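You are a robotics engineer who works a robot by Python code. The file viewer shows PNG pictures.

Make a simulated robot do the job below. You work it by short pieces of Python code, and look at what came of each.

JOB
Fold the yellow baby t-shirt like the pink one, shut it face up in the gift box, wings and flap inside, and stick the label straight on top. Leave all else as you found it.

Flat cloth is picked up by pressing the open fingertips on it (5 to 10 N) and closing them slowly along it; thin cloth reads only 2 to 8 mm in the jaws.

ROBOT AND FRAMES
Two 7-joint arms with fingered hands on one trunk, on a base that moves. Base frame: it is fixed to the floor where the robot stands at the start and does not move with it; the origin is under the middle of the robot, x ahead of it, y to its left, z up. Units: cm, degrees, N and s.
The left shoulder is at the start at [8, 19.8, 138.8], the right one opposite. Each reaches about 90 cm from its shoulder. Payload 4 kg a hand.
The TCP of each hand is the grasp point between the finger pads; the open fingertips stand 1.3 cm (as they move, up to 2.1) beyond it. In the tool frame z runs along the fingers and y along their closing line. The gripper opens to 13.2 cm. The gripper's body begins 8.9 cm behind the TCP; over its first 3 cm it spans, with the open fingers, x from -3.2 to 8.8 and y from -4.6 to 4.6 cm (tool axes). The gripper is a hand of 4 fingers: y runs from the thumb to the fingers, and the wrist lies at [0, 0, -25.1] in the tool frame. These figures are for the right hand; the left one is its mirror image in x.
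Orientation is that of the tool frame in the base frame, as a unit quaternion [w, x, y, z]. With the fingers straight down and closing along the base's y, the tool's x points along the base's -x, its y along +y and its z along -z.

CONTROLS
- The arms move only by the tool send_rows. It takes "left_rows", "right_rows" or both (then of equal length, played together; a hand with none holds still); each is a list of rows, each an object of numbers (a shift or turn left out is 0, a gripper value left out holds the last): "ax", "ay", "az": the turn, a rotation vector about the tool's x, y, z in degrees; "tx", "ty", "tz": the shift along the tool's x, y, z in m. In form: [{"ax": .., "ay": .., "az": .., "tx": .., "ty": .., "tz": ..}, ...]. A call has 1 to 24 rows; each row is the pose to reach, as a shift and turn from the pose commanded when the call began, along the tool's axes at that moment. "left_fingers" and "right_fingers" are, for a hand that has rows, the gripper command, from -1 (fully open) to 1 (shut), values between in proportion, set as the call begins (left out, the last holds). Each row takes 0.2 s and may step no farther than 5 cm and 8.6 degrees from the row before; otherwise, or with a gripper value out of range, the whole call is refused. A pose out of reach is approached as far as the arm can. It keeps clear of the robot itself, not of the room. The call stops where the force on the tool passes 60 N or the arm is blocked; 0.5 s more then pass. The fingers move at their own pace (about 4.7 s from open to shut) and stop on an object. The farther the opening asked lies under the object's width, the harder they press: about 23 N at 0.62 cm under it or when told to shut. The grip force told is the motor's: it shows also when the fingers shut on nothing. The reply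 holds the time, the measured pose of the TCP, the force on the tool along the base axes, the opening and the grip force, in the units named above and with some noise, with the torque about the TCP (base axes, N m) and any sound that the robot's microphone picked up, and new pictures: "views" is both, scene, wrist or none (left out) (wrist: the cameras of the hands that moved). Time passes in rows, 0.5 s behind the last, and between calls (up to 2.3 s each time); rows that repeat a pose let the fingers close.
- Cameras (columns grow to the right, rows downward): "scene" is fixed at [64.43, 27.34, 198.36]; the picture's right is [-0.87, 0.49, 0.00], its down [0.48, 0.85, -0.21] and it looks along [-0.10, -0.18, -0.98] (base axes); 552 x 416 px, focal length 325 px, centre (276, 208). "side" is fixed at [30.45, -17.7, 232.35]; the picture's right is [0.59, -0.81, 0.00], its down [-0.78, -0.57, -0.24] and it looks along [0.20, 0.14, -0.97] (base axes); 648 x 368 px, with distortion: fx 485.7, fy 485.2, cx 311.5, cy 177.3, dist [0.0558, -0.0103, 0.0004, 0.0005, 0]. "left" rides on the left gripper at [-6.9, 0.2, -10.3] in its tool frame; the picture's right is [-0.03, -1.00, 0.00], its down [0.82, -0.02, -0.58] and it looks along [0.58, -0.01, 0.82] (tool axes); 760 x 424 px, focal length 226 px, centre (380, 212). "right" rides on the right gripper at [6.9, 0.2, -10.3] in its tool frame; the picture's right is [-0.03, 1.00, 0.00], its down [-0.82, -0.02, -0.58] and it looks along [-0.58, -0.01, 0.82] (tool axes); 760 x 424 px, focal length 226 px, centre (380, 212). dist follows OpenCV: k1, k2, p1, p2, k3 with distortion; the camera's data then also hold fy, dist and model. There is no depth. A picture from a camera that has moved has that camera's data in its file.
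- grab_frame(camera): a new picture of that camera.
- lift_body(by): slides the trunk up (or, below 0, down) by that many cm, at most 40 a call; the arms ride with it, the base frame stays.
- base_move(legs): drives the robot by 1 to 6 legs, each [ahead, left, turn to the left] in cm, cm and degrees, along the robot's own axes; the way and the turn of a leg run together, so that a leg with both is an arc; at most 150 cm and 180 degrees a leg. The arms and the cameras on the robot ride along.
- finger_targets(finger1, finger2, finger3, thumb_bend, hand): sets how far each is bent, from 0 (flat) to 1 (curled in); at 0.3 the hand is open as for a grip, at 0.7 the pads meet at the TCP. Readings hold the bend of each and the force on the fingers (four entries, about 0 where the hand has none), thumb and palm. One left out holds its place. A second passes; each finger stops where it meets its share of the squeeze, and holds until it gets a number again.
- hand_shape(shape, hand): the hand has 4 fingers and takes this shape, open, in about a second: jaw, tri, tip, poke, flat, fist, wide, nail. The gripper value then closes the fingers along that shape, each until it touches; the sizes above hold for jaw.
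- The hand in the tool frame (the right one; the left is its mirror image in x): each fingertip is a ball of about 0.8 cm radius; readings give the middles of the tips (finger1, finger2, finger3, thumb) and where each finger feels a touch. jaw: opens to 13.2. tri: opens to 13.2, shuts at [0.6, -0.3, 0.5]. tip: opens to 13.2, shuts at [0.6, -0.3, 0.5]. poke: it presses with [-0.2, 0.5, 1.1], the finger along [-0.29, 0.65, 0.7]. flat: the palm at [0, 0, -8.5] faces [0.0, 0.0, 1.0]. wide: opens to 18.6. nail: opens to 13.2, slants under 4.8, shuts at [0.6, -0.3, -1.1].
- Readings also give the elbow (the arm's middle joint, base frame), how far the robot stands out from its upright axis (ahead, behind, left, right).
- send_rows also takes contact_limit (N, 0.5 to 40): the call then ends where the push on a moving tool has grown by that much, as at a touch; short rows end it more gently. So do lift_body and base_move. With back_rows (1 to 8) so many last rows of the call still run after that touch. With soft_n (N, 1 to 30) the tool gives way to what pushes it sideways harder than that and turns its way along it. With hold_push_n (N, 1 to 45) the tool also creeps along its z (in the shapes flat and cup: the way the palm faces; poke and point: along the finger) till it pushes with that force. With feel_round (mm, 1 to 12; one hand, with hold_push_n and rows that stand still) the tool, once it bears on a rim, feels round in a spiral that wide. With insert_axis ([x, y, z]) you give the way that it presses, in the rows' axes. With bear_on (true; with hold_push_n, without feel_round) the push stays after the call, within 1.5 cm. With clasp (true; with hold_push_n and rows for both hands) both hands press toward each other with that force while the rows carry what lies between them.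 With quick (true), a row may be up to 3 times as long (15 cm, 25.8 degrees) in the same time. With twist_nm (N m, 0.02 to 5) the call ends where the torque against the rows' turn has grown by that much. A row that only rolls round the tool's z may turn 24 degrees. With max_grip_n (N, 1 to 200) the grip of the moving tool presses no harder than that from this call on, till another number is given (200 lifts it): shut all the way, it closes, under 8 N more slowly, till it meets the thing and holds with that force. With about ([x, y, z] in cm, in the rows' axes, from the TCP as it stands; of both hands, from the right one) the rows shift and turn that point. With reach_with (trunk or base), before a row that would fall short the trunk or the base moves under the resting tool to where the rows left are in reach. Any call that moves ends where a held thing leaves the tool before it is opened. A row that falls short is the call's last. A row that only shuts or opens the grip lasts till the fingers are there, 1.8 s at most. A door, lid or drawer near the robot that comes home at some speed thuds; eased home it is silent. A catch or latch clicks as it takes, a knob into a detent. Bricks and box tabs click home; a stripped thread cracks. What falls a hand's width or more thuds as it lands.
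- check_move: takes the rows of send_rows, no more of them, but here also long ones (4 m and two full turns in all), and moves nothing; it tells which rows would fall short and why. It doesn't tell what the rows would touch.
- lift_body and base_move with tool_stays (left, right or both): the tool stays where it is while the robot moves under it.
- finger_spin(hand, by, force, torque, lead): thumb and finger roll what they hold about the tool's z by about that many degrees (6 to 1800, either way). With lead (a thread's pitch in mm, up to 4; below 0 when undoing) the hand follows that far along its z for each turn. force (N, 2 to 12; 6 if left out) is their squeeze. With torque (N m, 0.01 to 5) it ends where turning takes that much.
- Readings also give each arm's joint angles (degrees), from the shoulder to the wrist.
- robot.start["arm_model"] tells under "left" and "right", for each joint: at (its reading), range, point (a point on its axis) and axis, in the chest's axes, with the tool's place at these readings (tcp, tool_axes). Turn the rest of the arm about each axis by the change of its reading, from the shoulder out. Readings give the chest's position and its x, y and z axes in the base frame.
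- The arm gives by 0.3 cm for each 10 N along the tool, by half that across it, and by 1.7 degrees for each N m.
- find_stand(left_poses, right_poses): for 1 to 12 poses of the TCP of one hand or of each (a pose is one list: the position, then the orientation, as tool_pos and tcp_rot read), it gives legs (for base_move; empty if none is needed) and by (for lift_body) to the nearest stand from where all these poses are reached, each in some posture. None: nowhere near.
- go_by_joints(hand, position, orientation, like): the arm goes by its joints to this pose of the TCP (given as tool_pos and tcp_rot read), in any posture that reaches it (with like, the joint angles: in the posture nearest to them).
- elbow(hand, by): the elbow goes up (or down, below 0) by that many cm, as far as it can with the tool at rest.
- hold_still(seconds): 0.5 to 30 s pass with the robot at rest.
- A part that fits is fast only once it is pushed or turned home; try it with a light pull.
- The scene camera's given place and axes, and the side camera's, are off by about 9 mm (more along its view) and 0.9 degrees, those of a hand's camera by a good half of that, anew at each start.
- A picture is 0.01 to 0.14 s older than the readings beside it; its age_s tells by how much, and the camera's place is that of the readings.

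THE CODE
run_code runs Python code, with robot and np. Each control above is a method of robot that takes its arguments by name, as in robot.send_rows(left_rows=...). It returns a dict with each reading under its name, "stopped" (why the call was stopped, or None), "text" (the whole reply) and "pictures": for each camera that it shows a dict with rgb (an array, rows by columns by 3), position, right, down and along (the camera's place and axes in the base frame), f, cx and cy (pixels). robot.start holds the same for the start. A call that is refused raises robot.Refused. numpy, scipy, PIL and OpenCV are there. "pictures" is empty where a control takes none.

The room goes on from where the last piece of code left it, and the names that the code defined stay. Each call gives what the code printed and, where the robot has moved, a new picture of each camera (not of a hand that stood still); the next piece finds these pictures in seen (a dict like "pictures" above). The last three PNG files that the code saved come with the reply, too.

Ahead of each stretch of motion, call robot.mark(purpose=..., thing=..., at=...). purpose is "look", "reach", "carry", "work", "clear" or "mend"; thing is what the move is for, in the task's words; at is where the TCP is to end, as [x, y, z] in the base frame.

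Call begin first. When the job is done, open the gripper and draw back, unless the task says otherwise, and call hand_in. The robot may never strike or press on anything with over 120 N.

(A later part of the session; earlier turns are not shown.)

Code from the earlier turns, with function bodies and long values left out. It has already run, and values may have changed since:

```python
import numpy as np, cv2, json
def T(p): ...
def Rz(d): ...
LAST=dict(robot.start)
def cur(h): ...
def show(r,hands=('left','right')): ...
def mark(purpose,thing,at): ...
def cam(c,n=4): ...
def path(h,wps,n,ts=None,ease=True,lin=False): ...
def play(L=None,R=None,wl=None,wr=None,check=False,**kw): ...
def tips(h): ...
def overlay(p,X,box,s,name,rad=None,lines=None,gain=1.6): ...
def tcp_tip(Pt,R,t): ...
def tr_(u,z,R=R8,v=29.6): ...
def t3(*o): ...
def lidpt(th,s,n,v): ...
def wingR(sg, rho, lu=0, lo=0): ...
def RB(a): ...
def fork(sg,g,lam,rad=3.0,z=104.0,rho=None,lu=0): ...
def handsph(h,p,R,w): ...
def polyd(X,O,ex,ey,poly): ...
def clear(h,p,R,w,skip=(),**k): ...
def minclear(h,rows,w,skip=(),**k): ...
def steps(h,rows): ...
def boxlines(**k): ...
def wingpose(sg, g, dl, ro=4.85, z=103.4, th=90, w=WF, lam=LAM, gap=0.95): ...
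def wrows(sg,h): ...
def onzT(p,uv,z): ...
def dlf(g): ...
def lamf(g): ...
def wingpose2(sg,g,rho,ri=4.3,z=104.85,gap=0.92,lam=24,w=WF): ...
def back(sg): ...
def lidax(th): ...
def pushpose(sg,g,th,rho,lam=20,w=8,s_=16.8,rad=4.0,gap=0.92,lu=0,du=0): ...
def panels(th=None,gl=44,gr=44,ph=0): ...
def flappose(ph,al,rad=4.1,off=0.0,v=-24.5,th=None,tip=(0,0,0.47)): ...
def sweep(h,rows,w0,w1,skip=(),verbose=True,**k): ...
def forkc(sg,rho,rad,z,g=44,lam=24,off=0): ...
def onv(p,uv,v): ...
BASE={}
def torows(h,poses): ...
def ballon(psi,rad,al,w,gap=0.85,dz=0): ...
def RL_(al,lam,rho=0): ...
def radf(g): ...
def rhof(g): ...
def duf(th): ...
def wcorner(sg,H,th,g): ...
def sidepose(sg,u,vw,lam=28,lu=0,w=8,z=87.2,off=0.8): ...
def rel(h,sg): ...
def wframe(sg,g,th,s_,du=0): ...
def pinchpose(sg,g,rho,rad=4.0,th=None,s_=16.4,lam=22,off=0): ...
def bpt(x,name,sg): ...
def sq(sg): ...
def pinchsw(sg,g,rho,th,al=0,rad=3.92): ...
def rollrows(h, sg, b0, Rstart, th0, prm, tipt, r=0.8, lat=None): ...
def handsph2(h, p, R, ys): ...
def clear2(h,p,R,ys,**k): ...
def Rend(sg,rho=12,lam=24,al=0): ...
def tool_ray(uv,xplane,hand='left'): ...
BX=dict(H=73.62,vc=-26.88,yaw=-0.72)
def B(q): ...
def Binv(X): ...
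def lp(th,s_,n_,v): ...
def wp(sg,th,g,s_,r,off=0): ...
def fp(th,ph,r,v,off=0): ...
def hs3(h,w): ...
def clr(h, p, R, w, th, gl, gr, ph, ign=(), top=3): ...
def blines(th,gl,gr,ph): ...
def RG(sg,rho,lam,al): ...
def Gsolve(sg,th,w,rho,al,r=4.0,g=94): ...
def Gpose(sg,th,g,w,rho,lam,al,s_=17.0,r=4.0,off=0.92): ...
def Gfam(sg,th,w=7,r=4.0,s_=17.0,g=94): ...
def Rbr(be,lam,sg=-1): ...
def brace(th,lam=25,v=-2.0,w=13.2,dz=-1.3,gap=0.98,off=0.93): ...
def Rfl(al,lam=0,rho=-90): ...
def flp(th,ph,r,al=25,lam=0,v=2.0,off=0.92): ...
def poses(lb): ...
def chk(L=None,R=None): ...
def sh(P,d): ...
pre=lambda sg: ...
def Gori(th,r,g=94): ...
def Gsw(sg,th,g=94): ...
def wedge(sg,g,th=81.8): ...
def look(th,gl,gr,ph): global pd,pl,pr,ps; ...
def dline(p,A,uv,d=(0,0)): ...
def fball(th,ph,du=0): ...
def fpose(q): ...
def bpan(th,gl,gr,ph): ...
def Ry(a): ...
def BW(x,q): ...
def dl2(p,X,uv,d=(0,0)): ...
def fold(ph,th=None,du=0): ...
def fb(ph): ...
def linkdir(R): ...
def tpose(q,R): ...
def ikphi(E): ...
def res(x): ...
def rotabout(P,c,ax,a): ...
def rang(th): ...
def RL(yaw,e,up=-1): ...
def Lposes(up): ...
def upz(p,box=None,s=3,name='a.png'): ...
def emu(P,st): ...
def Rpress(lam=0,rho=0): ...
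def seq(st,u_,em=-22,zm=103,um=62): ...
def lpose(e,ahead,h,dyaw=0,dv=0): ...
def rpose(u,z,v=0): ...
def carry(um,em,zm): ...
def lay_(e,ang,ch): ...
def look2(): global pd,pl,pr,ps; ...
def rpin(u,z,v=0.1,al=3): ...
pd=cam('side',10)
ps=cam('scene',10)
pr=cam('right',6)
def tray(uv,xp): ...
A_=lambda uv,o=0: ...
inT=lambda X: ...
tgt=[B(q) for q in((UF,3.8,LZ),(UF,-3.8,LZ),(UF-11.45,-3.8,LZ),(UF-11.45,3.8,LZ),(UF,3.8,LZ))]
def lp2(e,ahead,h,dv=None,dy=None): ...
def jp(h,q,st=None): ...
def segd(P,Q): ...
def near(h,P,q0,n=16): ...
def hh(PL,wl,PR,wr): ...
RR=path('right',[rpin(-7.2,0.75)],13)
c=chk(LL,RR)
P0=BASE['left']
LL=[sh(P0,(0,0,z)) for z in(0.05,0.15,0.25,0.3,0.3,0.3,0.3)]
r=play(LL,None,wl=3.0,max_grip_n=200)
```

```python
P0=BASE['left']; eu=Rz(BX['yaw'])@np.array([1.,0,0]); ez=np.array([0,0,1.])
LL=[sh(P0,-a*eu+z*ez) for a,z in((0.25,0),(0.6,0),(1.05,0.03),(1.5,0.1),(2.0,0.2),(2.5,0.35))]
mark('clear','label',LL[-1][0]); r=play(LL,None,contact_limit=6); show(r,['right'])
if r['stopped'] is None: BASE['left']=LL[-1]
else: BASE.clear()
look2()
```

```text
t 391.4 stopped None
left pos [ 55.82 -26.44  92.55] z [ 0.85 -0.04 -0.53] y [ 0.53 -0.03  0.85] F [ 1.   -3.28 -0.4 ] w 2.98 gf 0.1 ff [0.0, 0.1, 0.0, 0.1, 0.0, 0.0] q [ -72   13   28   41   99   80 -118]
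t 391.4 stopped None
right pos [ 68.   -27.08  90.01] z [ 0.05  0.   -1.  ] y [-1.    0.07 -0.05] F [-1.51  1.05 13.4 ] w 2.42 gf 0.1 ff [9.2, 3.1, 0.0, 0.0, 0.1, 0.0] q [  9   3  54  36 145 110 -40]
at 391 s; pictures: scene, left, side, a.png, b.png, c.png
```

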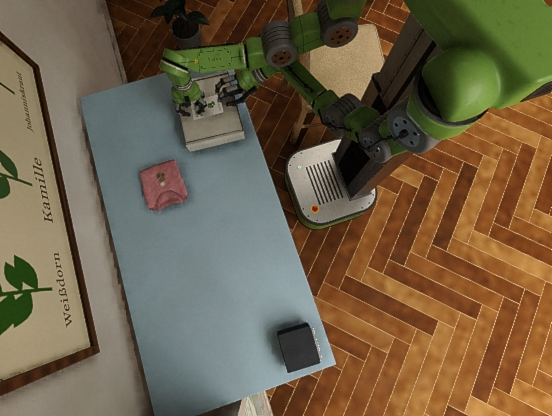

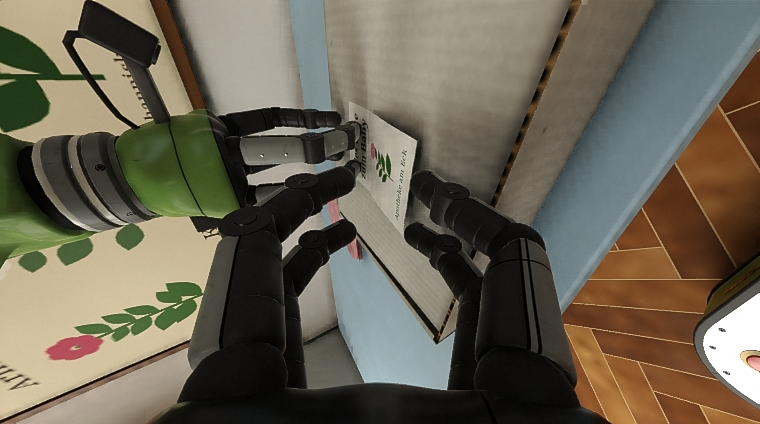

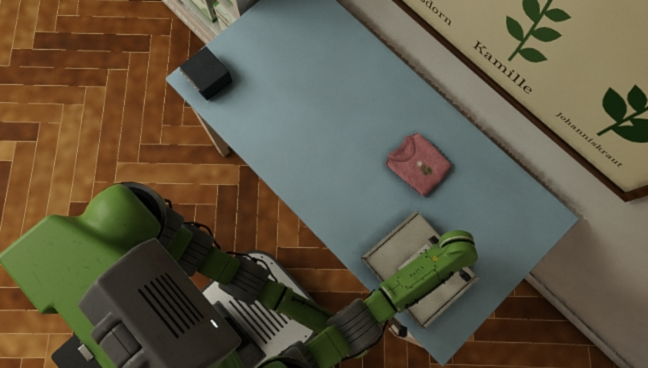

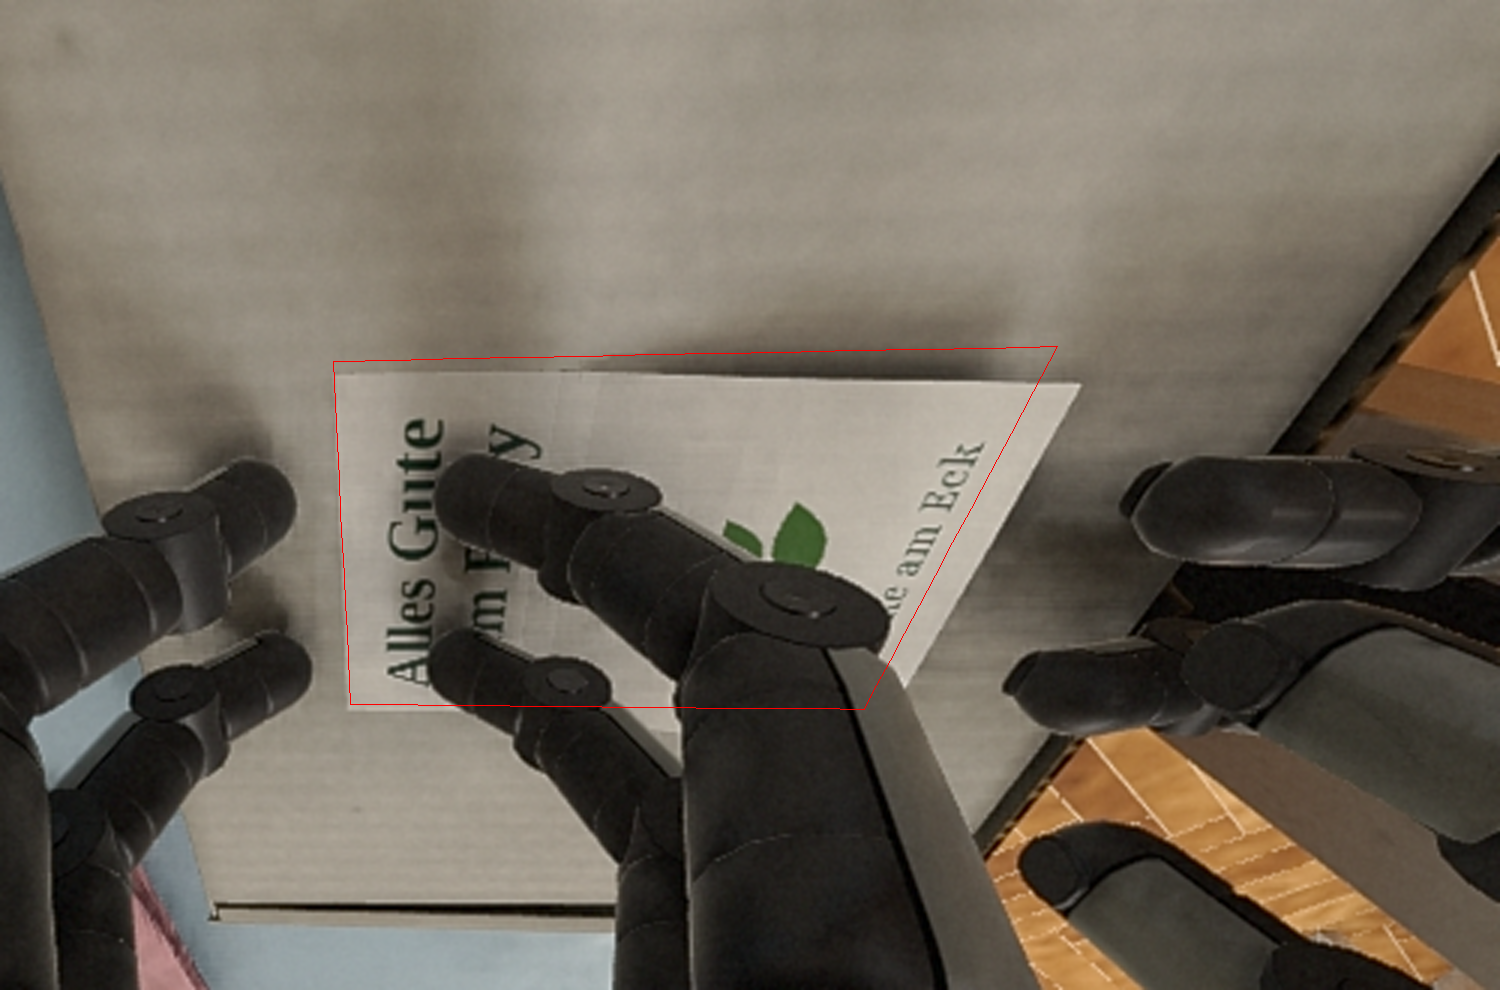

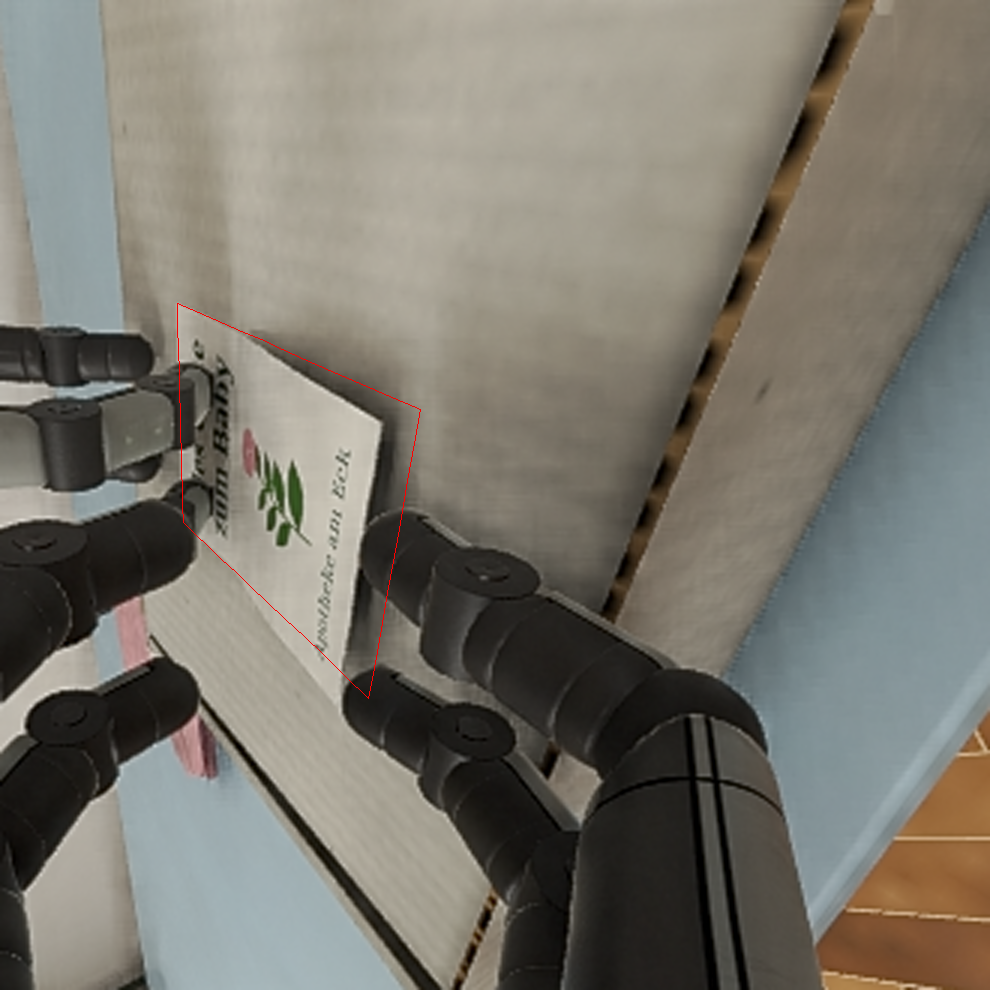

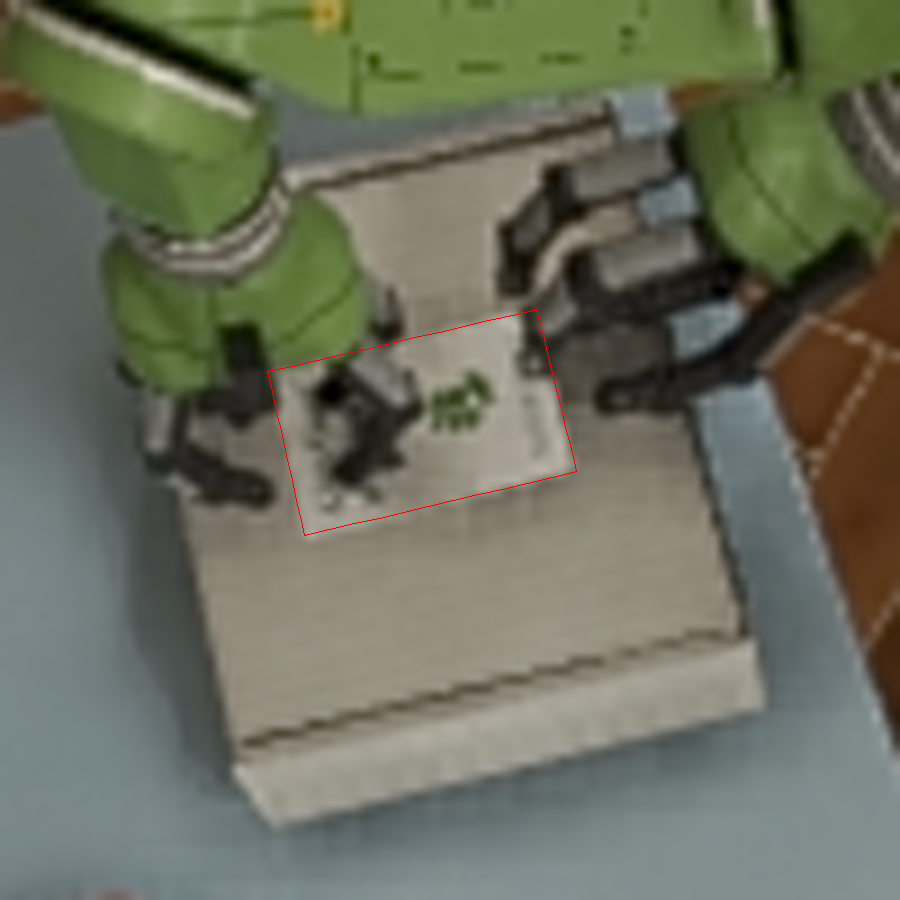

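```python
p0,R0=BASE['left']
def rp4(u,v,z,al=0.8): R=Rz(BX['yaw'])@RG(-1,0,0,al); return tcp_tip(B((u,v,z)),R,(0,0,0.5)),R
restL=(np.array([53.,12,103.]),RL(-2,18,1))
LL=path('left',[(p0+np.array([-1.5,3,2.0]),RL(-3,28,1)),(np.array([53.8,-8,99.]),RL(-3,19,1)),restL],18,ts=[0.17,0.55,1])
pc,Rc_=cur('right'); BASE['right']=(pc+np.array([0,0,-0.62]),Rc_)
hop=[(pc+np.array([0,0,0.3]),Rc_),(pc+np.array([-0.3,0,1.2]),Rc_)]+[rp4(u,v,z,al) for u,v,z,al in((-6.7,0.3,2.8,2.6),(-8.4,0.65,3.0,2.1),(-10.3,1.05,3.0,1.6),(-12.0,1.45,2.85,1.2),(-13.2,1.7,2.6,0.9),(-13.75,1.8,2.15,0.8),(-13.8,1.8,1.7,0.8),(-13.8,1.8,1.4,0.8))]
RR=[BASE['right']]*8+hop
c=chk(LL,RR); print([l[:200] for l in c.split('\n') if 'fingertips' not in l],steps('left',LL))
print([clr('left',p,R,min(8,3+0.56*i),0,89,89,90,top=1)[0][0] for i,(p,R) in enumerate(LL)],[hh(a,3.0,b,2.3)[0] for a,b in zip(LL,RR)])
print([np.round(p-25.1*R[:,2]).tolist() for p,R in LL[::3]])
```

```text
['every row is in reach'] (np.float64(3.31), np.float64(1.76))
[1.06, 1.43, 1.83, 2.26, 2.71, 3.19, 3.68, 4.18, 4.94, 6.78, 9.41, 12.14, 13.23, 13.74, 14.2, 14.61, 14.95, 15.22] [4.3, 4.9, 5.6, 6.1, 6.7, 7.7, 9.3, 11.2, 13.6, 16.2, 18.2, 20.0, 21.6, 22.3, 23.4, 24.9, 26.4, 27.7]
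[[34.0, -25.0, 106.0], [32.0, -22.0, 106.0], [31.0, -15.0, 107.0], [30.0, -6.0, 107.0], [30.0, 3.0, 109.0], [29.0, 10.0, 110.0]]
at 391 s; pictures: scene, side
```

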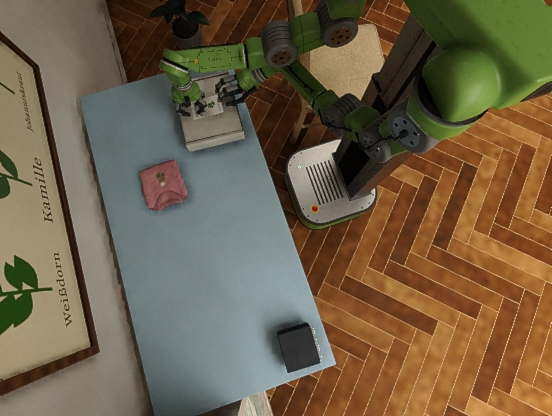

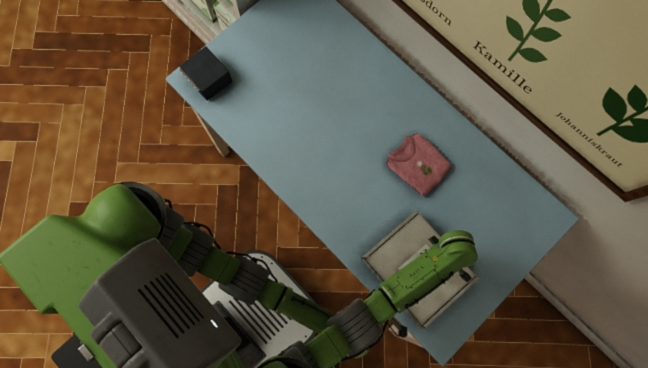

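```python
print([clr('left',p,R,min(13.2,3+0.6*(i+1)),0,89,89,90,top=1)[0][0] for i,(p,R) in enumerate(LL)])
mark('reach','label',RR[-1][0]); r=play(LL,RR,wl=13.2)
BASE.clear(); print(Binv(tips('right')),T(LAST['right_elbow']))
def look3():
    global pr,pd,ps
    pr=cam('right',4); pd=cam('side',4); ps=cam('scene',6)
    overlay(pr,None,(100,0,660,330),3,'a.png',None,None,1.3); overlay(ps,None,(160,60,260,160),9,'c.png',0.8,[tgt],1.3)
look3()
```

```text
[0.91, 1.24, 1.59, 1.96, 2.37, 2.83, 3.32, 3.8, 4.54, 6.43, 8.94, 11.61, 12.15, 12.37, 12.54, 12.65, 12.7, 12.97]
t 396.4 stopped None
left pos [ 53.18  11.94 102.84] z [ 0.95 -0.04 -0.31] y [ 0.31 -0.01  0.95] F [ 0.51 -3.97  1.9 ] w 13.05 gf 0.0 ff [0.0, 0.0, 0.0, 0.0, 0.0, 0.1] q [ -36  -62   37  113  107   43 -123]
right pos [ 59.6  -24.83  90.33] z [ 0.02 -0.   -1.  ] y [-1.    0.07 -0.02] F [1.05 0.39 1.8 ] w 2.38 gf 0.1 ff [0.0, 0.0, 0.0, 0.1, 0.1, 0.0] q [  7 -20  68  49 140 119 -44]
[[-15.77   0.04   1.32]
 [-15.74   3.5    1.29]
 [-11.96   3.58   1.42]
 [-11.82  -0.03   1.42]] [ 28.65 -20.86 115.3 ]
at 396 s; pictures: scene, right, left, side, a.png, c.png
```

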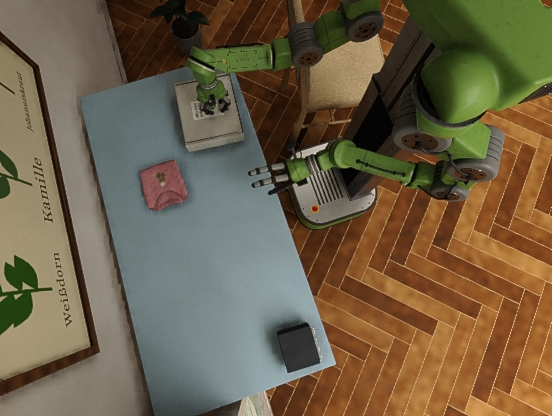

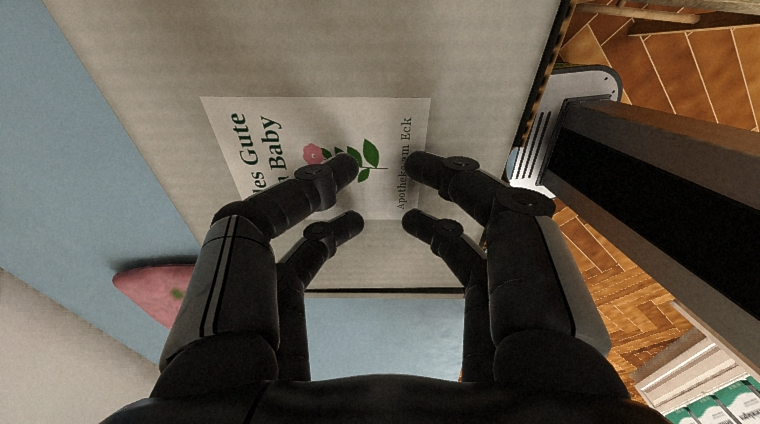

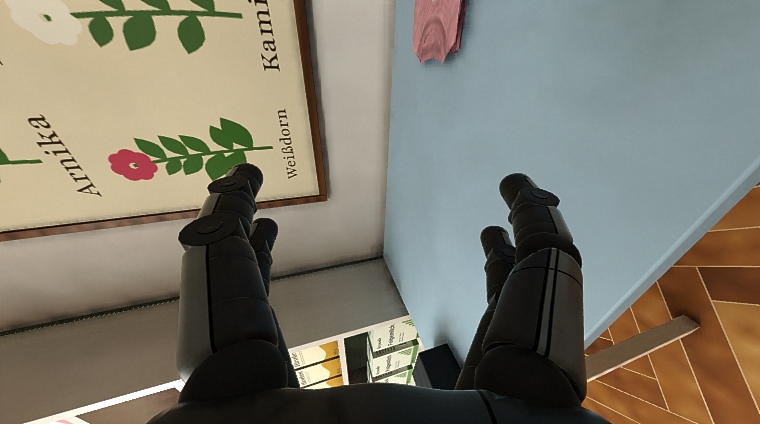

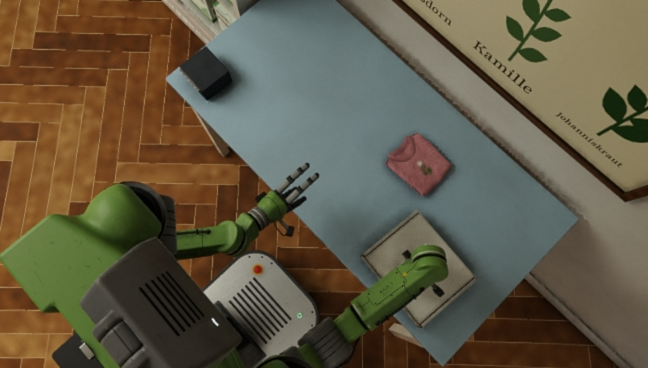

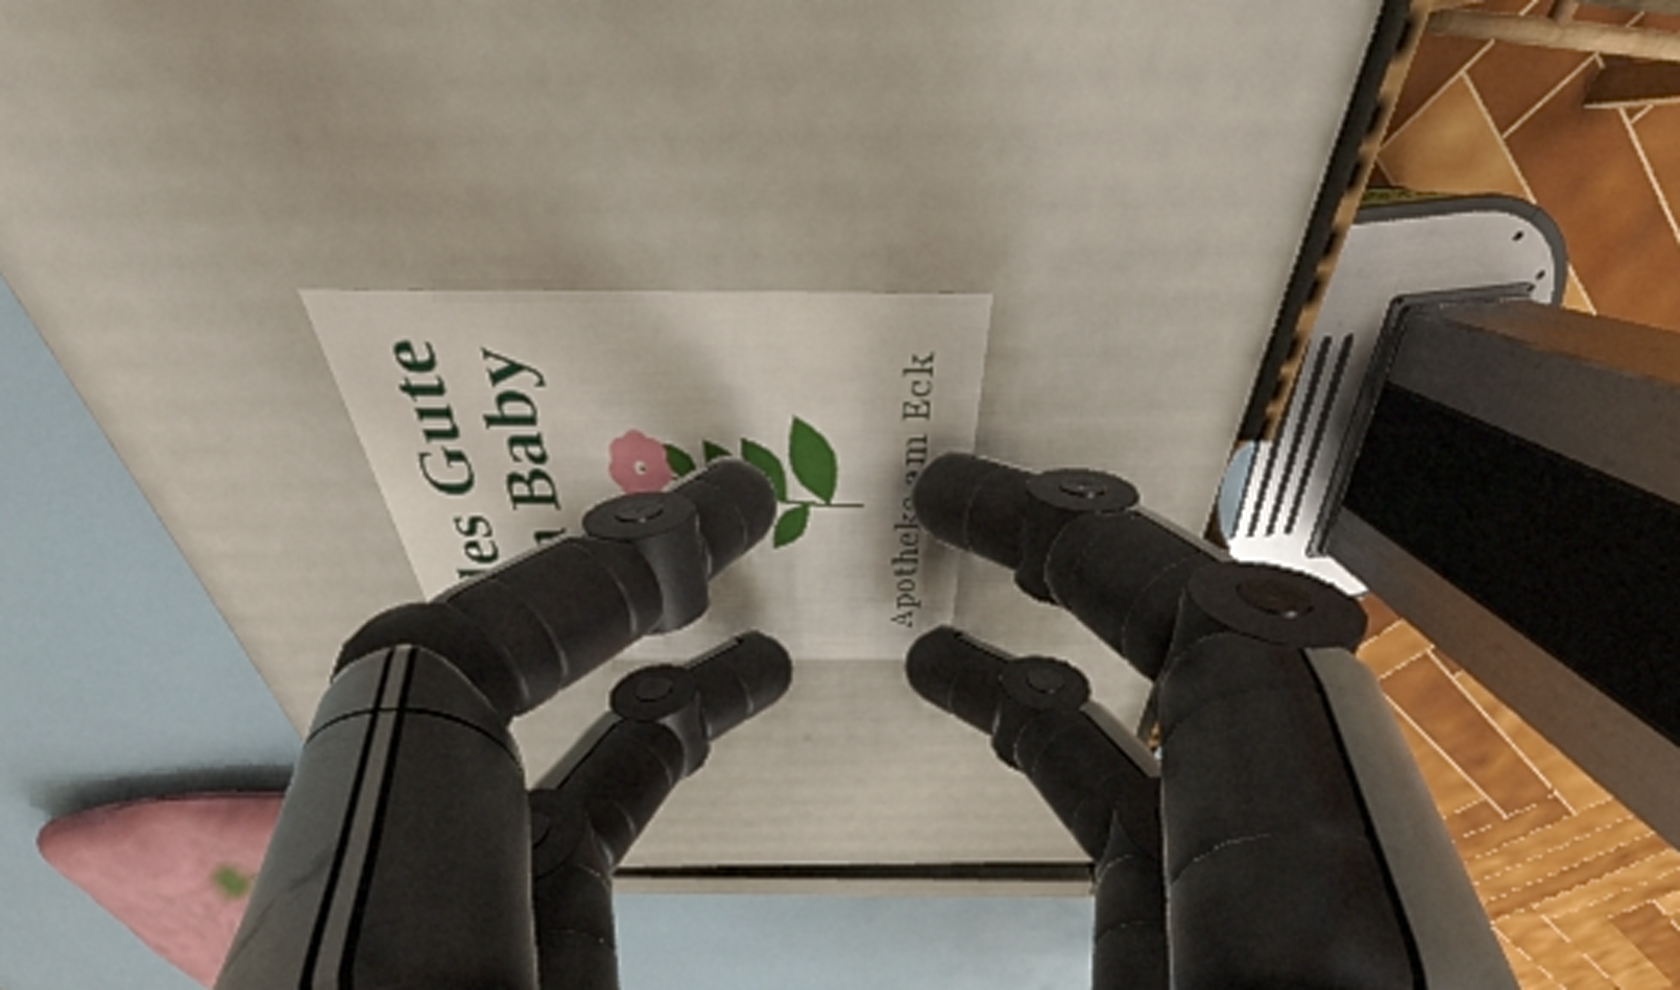

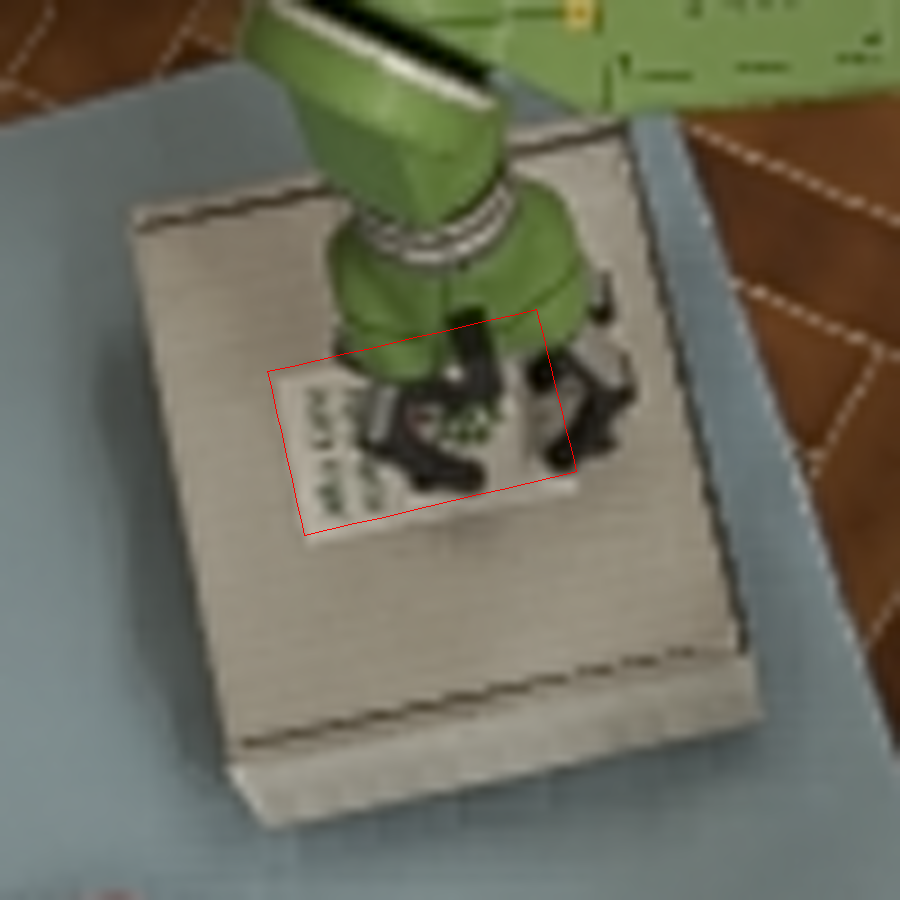

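```python
f_=lambda x,y:(100+x/3-0.5,y/3-0.5)
for nm,uvs in(('lab right',[f_(299,290),f_(993,294)]),('lab far',[f_(299,290),f_(425,600)]),('lab near',[f_(993,294),f_(953,620)]),('lab left',[f_(610,659),f_(905,659)]),('rear',[f_(0,272),f_(305,735)]),('left',[f_(615,896),f_(1095,895)]),('front',[f_(1425,2),f_(1272,440)])):
    P=[Binv(onzT(pr,uv,88.5)) for uv in uvs]; d=P[1]-P[0]; print(nm,P,np.degrees(np.arctan2(d[1],d[0])).round(1))
print(r['text'])
box4=[B(q) for q in((0,12.85,0),(-21.4,12.85,0),(-21.4,-12.7,0),(0,-12.7,0),(0,12.85,0))]
overlay(pd,None,(345,195,490,340),7,'b.png',None,[box4,tgt],1.3);
```

```text
lab right [array([-4.93, -3.4 ,  0.  ]), array([-16.34,  -3.03,   0.  ])] 178.2
lab far [array([-4.93, -3.4 ,  0.  ]), array([-4.69,  2.64,  0.  ])] 87.7
lab near [array([-16.34,  -3.03,   0.  ]), array([-16.12,   3.37,   0.  ])] 88.0
lab left [array([-8.36,  4.31,  0.  ]), array([-15.11,   4.42,   0.  ])] 179.0
rear [array([-0.1 , -3.79,  0.  ]), array([-0.07,  6.57,  0.  ])] 89.8
left [array([-6.44, 13.42,  0.  ]), array([-21.05,  13.44,   0.  ])] 179.9
front [array([-21.68,  -6.36,   0.  ]), array([-21.65,  -0.48,   0.  ])] 89.7
time_s: 396.4
left_tool_pos: [54.45, 2.33, 102.84]
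left_tcp_rot: [0.46, 0.629, 0.508, 0.368]
left_contact_force: [-0.2, -4.0, 1.9]
left_wrist_torque: [0.61, 0.72, 0.55]
left_gripper_width: 13.05
left_gripper_force: 0.0
left_shape: jaw
left_bend: [0.3, 0.3, 0.3, 0.31]
left_finger forces: [0.0, 0.0, 0.0, 0.0, 0.0, 0.1]
left_fingertips: [[-1.8, 7.37, 0.56], [1.83, 7.37, 0.48], [1.8, -7.46, 0.5], [-1.87, -7.43, 0.55]]
left_joint angles: [-36.3, -61.7, 36.9, 113.4, 106.7, 43.4, -123.1]
left_elbow: [10.1, 29.6, 114.9]
right_tool_pos: [54.26, -34.99, 90.33]
right_tcp_rot: [0.005, -0.614, 0.79, -0.006]
right_contact_force: [1.1, 0.2, 1.8]
right_wrist_torque: [-0.05, 0.25, 0.29]
right_gripper_width: 2.38
right_gripper_force: 0.1
right_shape: jaw
right_bend: [0.63, 0.63, 0.63, 0.62]
right_finger forces: [0.0, 0.0, 0.0, 0.1, 0.1, 0.0]
right_fingertips: [[1.75, 1.92, 0.48], [-1.71, 1.89, 0.51], [-1.8, -1.89, 0.44], [1.81, -2.03, 0.44]]
right_joint angles: [7.3, -20.0, 67.9, 49.3, 139.9, 118.6, -43.5]
right_elbow: [24.5, -25.6, 115.3]
left joints allow a turn about the tool's z of: [50.0, -300.0]
right joints allow a turn about the tool's z of: [220.0, -130.0]
trunk travel left (down, up): [-80.8, 3.2]
robot x, y, heading: [11.2, -1.92, -10.6]
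stands out: [54.0, 28.0, 38.0, 34.0]
chest position: [11.58, -1.96, 139.62]
chest axes: [[0.9839, -0.1786, -0.0009], [0.1786, 0.9839, -0.0001], [0.0009, 0.0, 1.0]]
stops so far: 2
at 396 s; pictures: b.png
```

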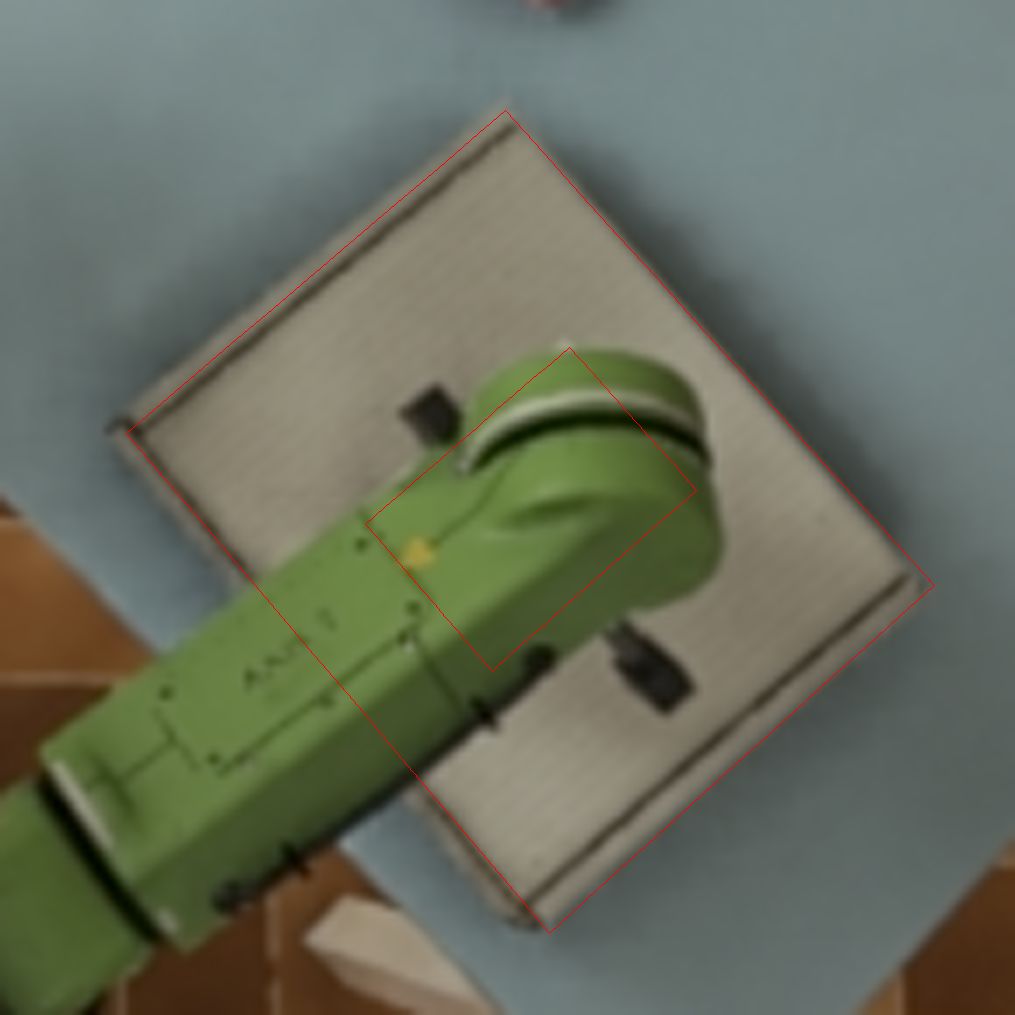

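```python
from scipy.ndimage import map_coordinates
def efit(p,a,b,z,hw=4,n=24,pol=0,off=0):
    im=p['f32'].mean(2); a=np.array(a,float); b=np.array(b,float); d=(b-a)/np.linalg.norm(b-a); nn=np.array([-d[1],d[0]]); pts=[]
    s=np.arange(-hw,hw+0.01,0.25)
    for t in np.linspace(0.04,0.96,n):
        c=a+(b-a)*t; v=np.mean([map_coordinates(im,(c[None]+s[:,None]*nn+k*d).T[::-1],order=3,mode='nearest') for k in(-1,0,1)],0); g=np.gradient(v); g=np.abs(g) if pol==0 else g*pol
        k=g.argmax(); lo,hi=max(0,k-3),k+4; pts.append(c+nn*(s[lo:hi]@g[lo:hi].clip(0))/g[lo:hi].clip(0).sum())
    Q=np.array([Binv(onzT(p,uv-off,z))[:2] for uv in pts]); keep=np.ones(len(Q),bool)
    for it in range(3):
        m=Q[keep].mean(0); w_=np.linalg.svd(Q[keep]-m)[2]; res=(Q-m)@w_[1]; keep=np.abs(res)<max(2*res[keep].std(),0.01)
    return m.round(2),round((np.degrees(np.arctan2(w_[0,1],w_[0,0]))+45)%90-45,2),round(res[keep].std(),3)
pr=cam('right',10)
for nm,uvs in(('lab right',[f_(299,290),f_(993,294)]),('lab far',[f_(299,290),f_(425,600)]),('lab near',[f_(993,294),f_(976,450)]),('lab near2',[f_(993,294),f_(953,620)]),('lab left',[f_(610,659),f_(905,659)]),('rear',[f_(0,272),f_(305,735)]),('left',[f_(615,896),f_(1095,895)]),('lid left',[f_(625,868),f_(1090,862)]),('lid front',[f_(1380,2),f_(1240,440)]),('front',[f_(1425,2),f_(1272,440)])):
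    print(nm,efit(pr,*uvs,88.5,hw=2.5))
overlay(pr,None,(60,0,620,330),3,'a.png',None,[box4,tgt],1.3);
```

```text
lab right (array([-10.66,  -3.22]), np.float64(-1.81), np.float64(0.01))
lab far (array([-4.82, -0.66]), np.float64(-1.87), np.float64(0.002))
lab near (array([-16.3 ,  -1.78]), np.float64(-2.07), np.float64(0.007))
lab near2 (array([-16.25,  -0.26]), np.float64(-1.95), np.float64(0.009))
lab left (array([-11.74,   4.34]), np.float64(-0.68), np.float64(0.112))
rear (array([0.02, 1.05]), np.float64(-1.1), np.float64(0.008))
left (array([-13.71,  13.44]), np.float64(-1.18), np.float64(0.027))
lid left (array([-13.89,  11.89]), np.float64(0.71), np.float64(0.023))
lid front (array([-21.07,  -3.77]), np.float64(-1.31), np.float64(0.002))
front (array([-21.75,  -3.84]), np.float64(-0.25), np.float64(0.028))
at 396 s; pictures: a.png
```

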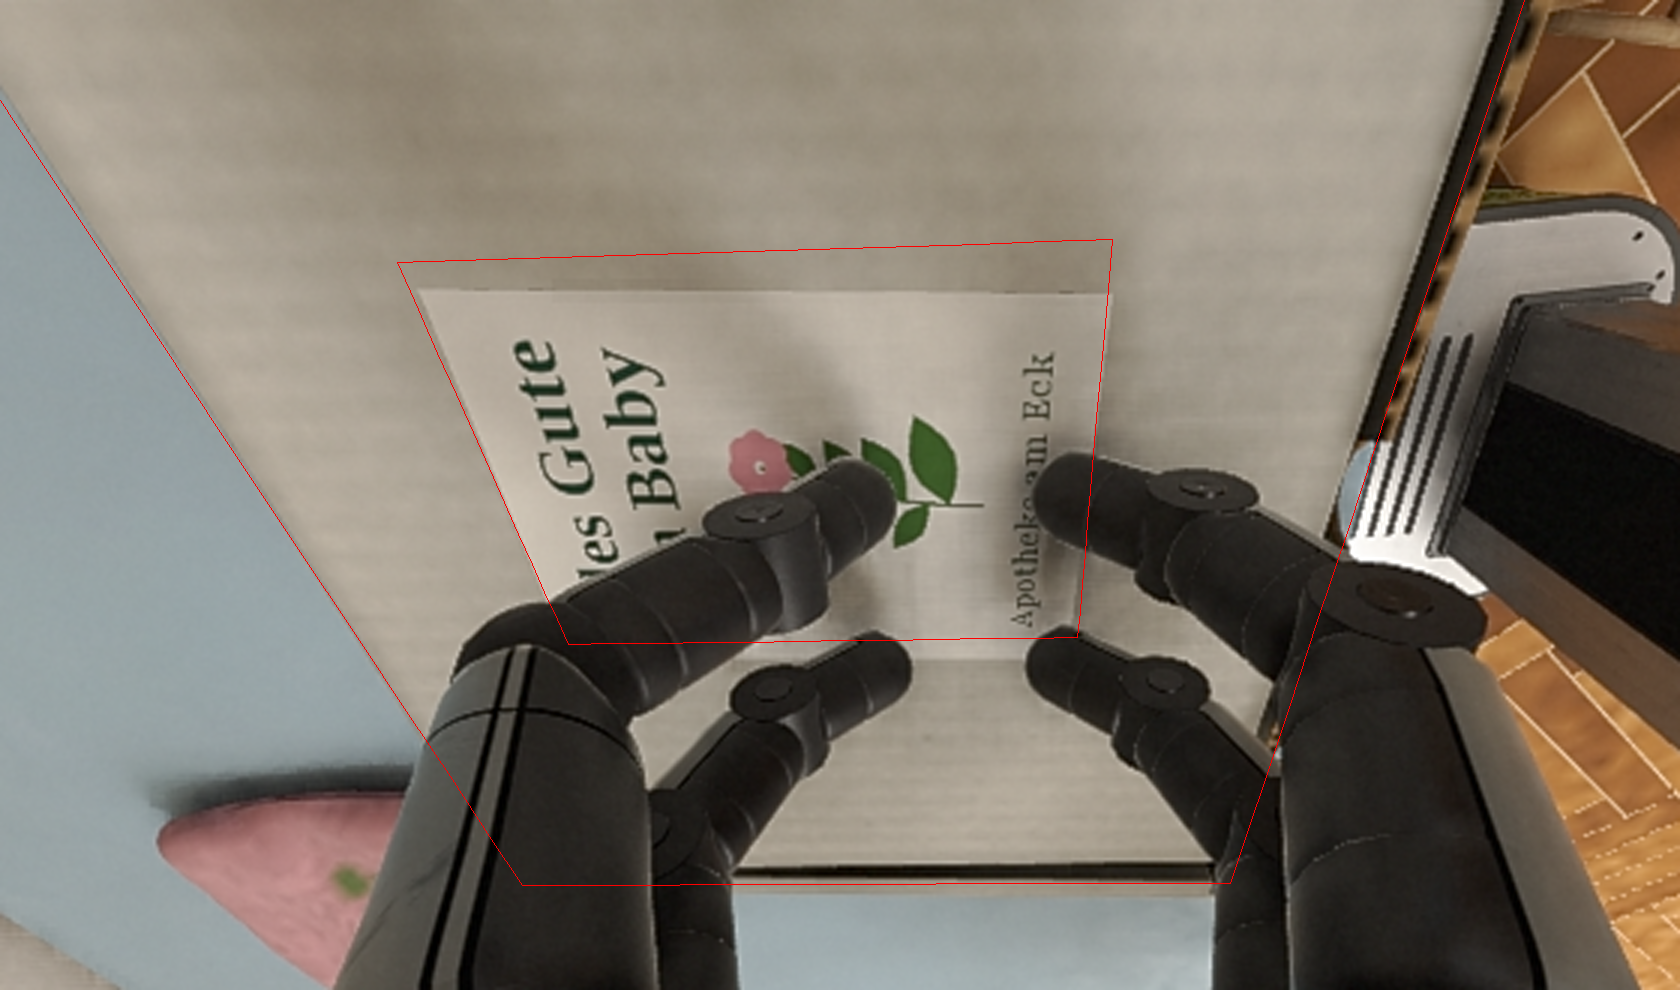

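```python
def rock(P,amp=1.1,n=6,pre=3,ph0=0,sg=1):
    p,R=P; c=p+R@np.array([0,0,1.3]); o=[P]*pre
    for k in range(n):
        a=np.radians(ph0+sg*360*k/n); o.append(rotabout(P,c,np.array([np.cos(a),np.sin(a),0]),amp))
    return o+[P]
def pressat(P,first=None,F=12):
    RR=rock(P,ph0=45); 
    if first is not None: RR[0]=first
    mark('work','label',P[0]+np.array([0,0,-0.5])); r=play(None,RR,hold_push_n=F); print(Binv(tips('right')).round(2),LAST['right_touch'] if 'right_touch' in r else None); return r
BASE['right']=RR[-1]
P=rp4(-13.8,2.1,1.4); r=pressat(P,rp4(-13.8,2.05,1.4)); BASE.clear()
print([l for l in r['text'].split('\n') if 'push' in l or 'press' in l or 'crept' in l]); look3()
```

```text
t 398.9 stopped None
right pos [ 59.69 -24.52  89.8 ] z [ 0.02 -0.   -1.  ] y [-1.    0.07 -0.02] F [-0.68 -1.85 13.1 ] w 2.25 gf 0.1 ff [3.7, 2.5, 5.4, 0.0, 0.5, 0.0] q [  7 -19  66  49 141 117 -42]
[[-15.71   0.35   0.78]
 [-15.67   3.81   0.75]
 [-11.89   3.9    0.9 ]
 [-11.76   0.28   0.9 ]] [[1.83, 1.82, 1.39], [-1.67, 1.71, 1.46], [-1.67, -1.72, 1.37], [2.05, -2.2, 1.44]]
[]
at 399 s; pictures: scene, right, side, a.png, c.png
```

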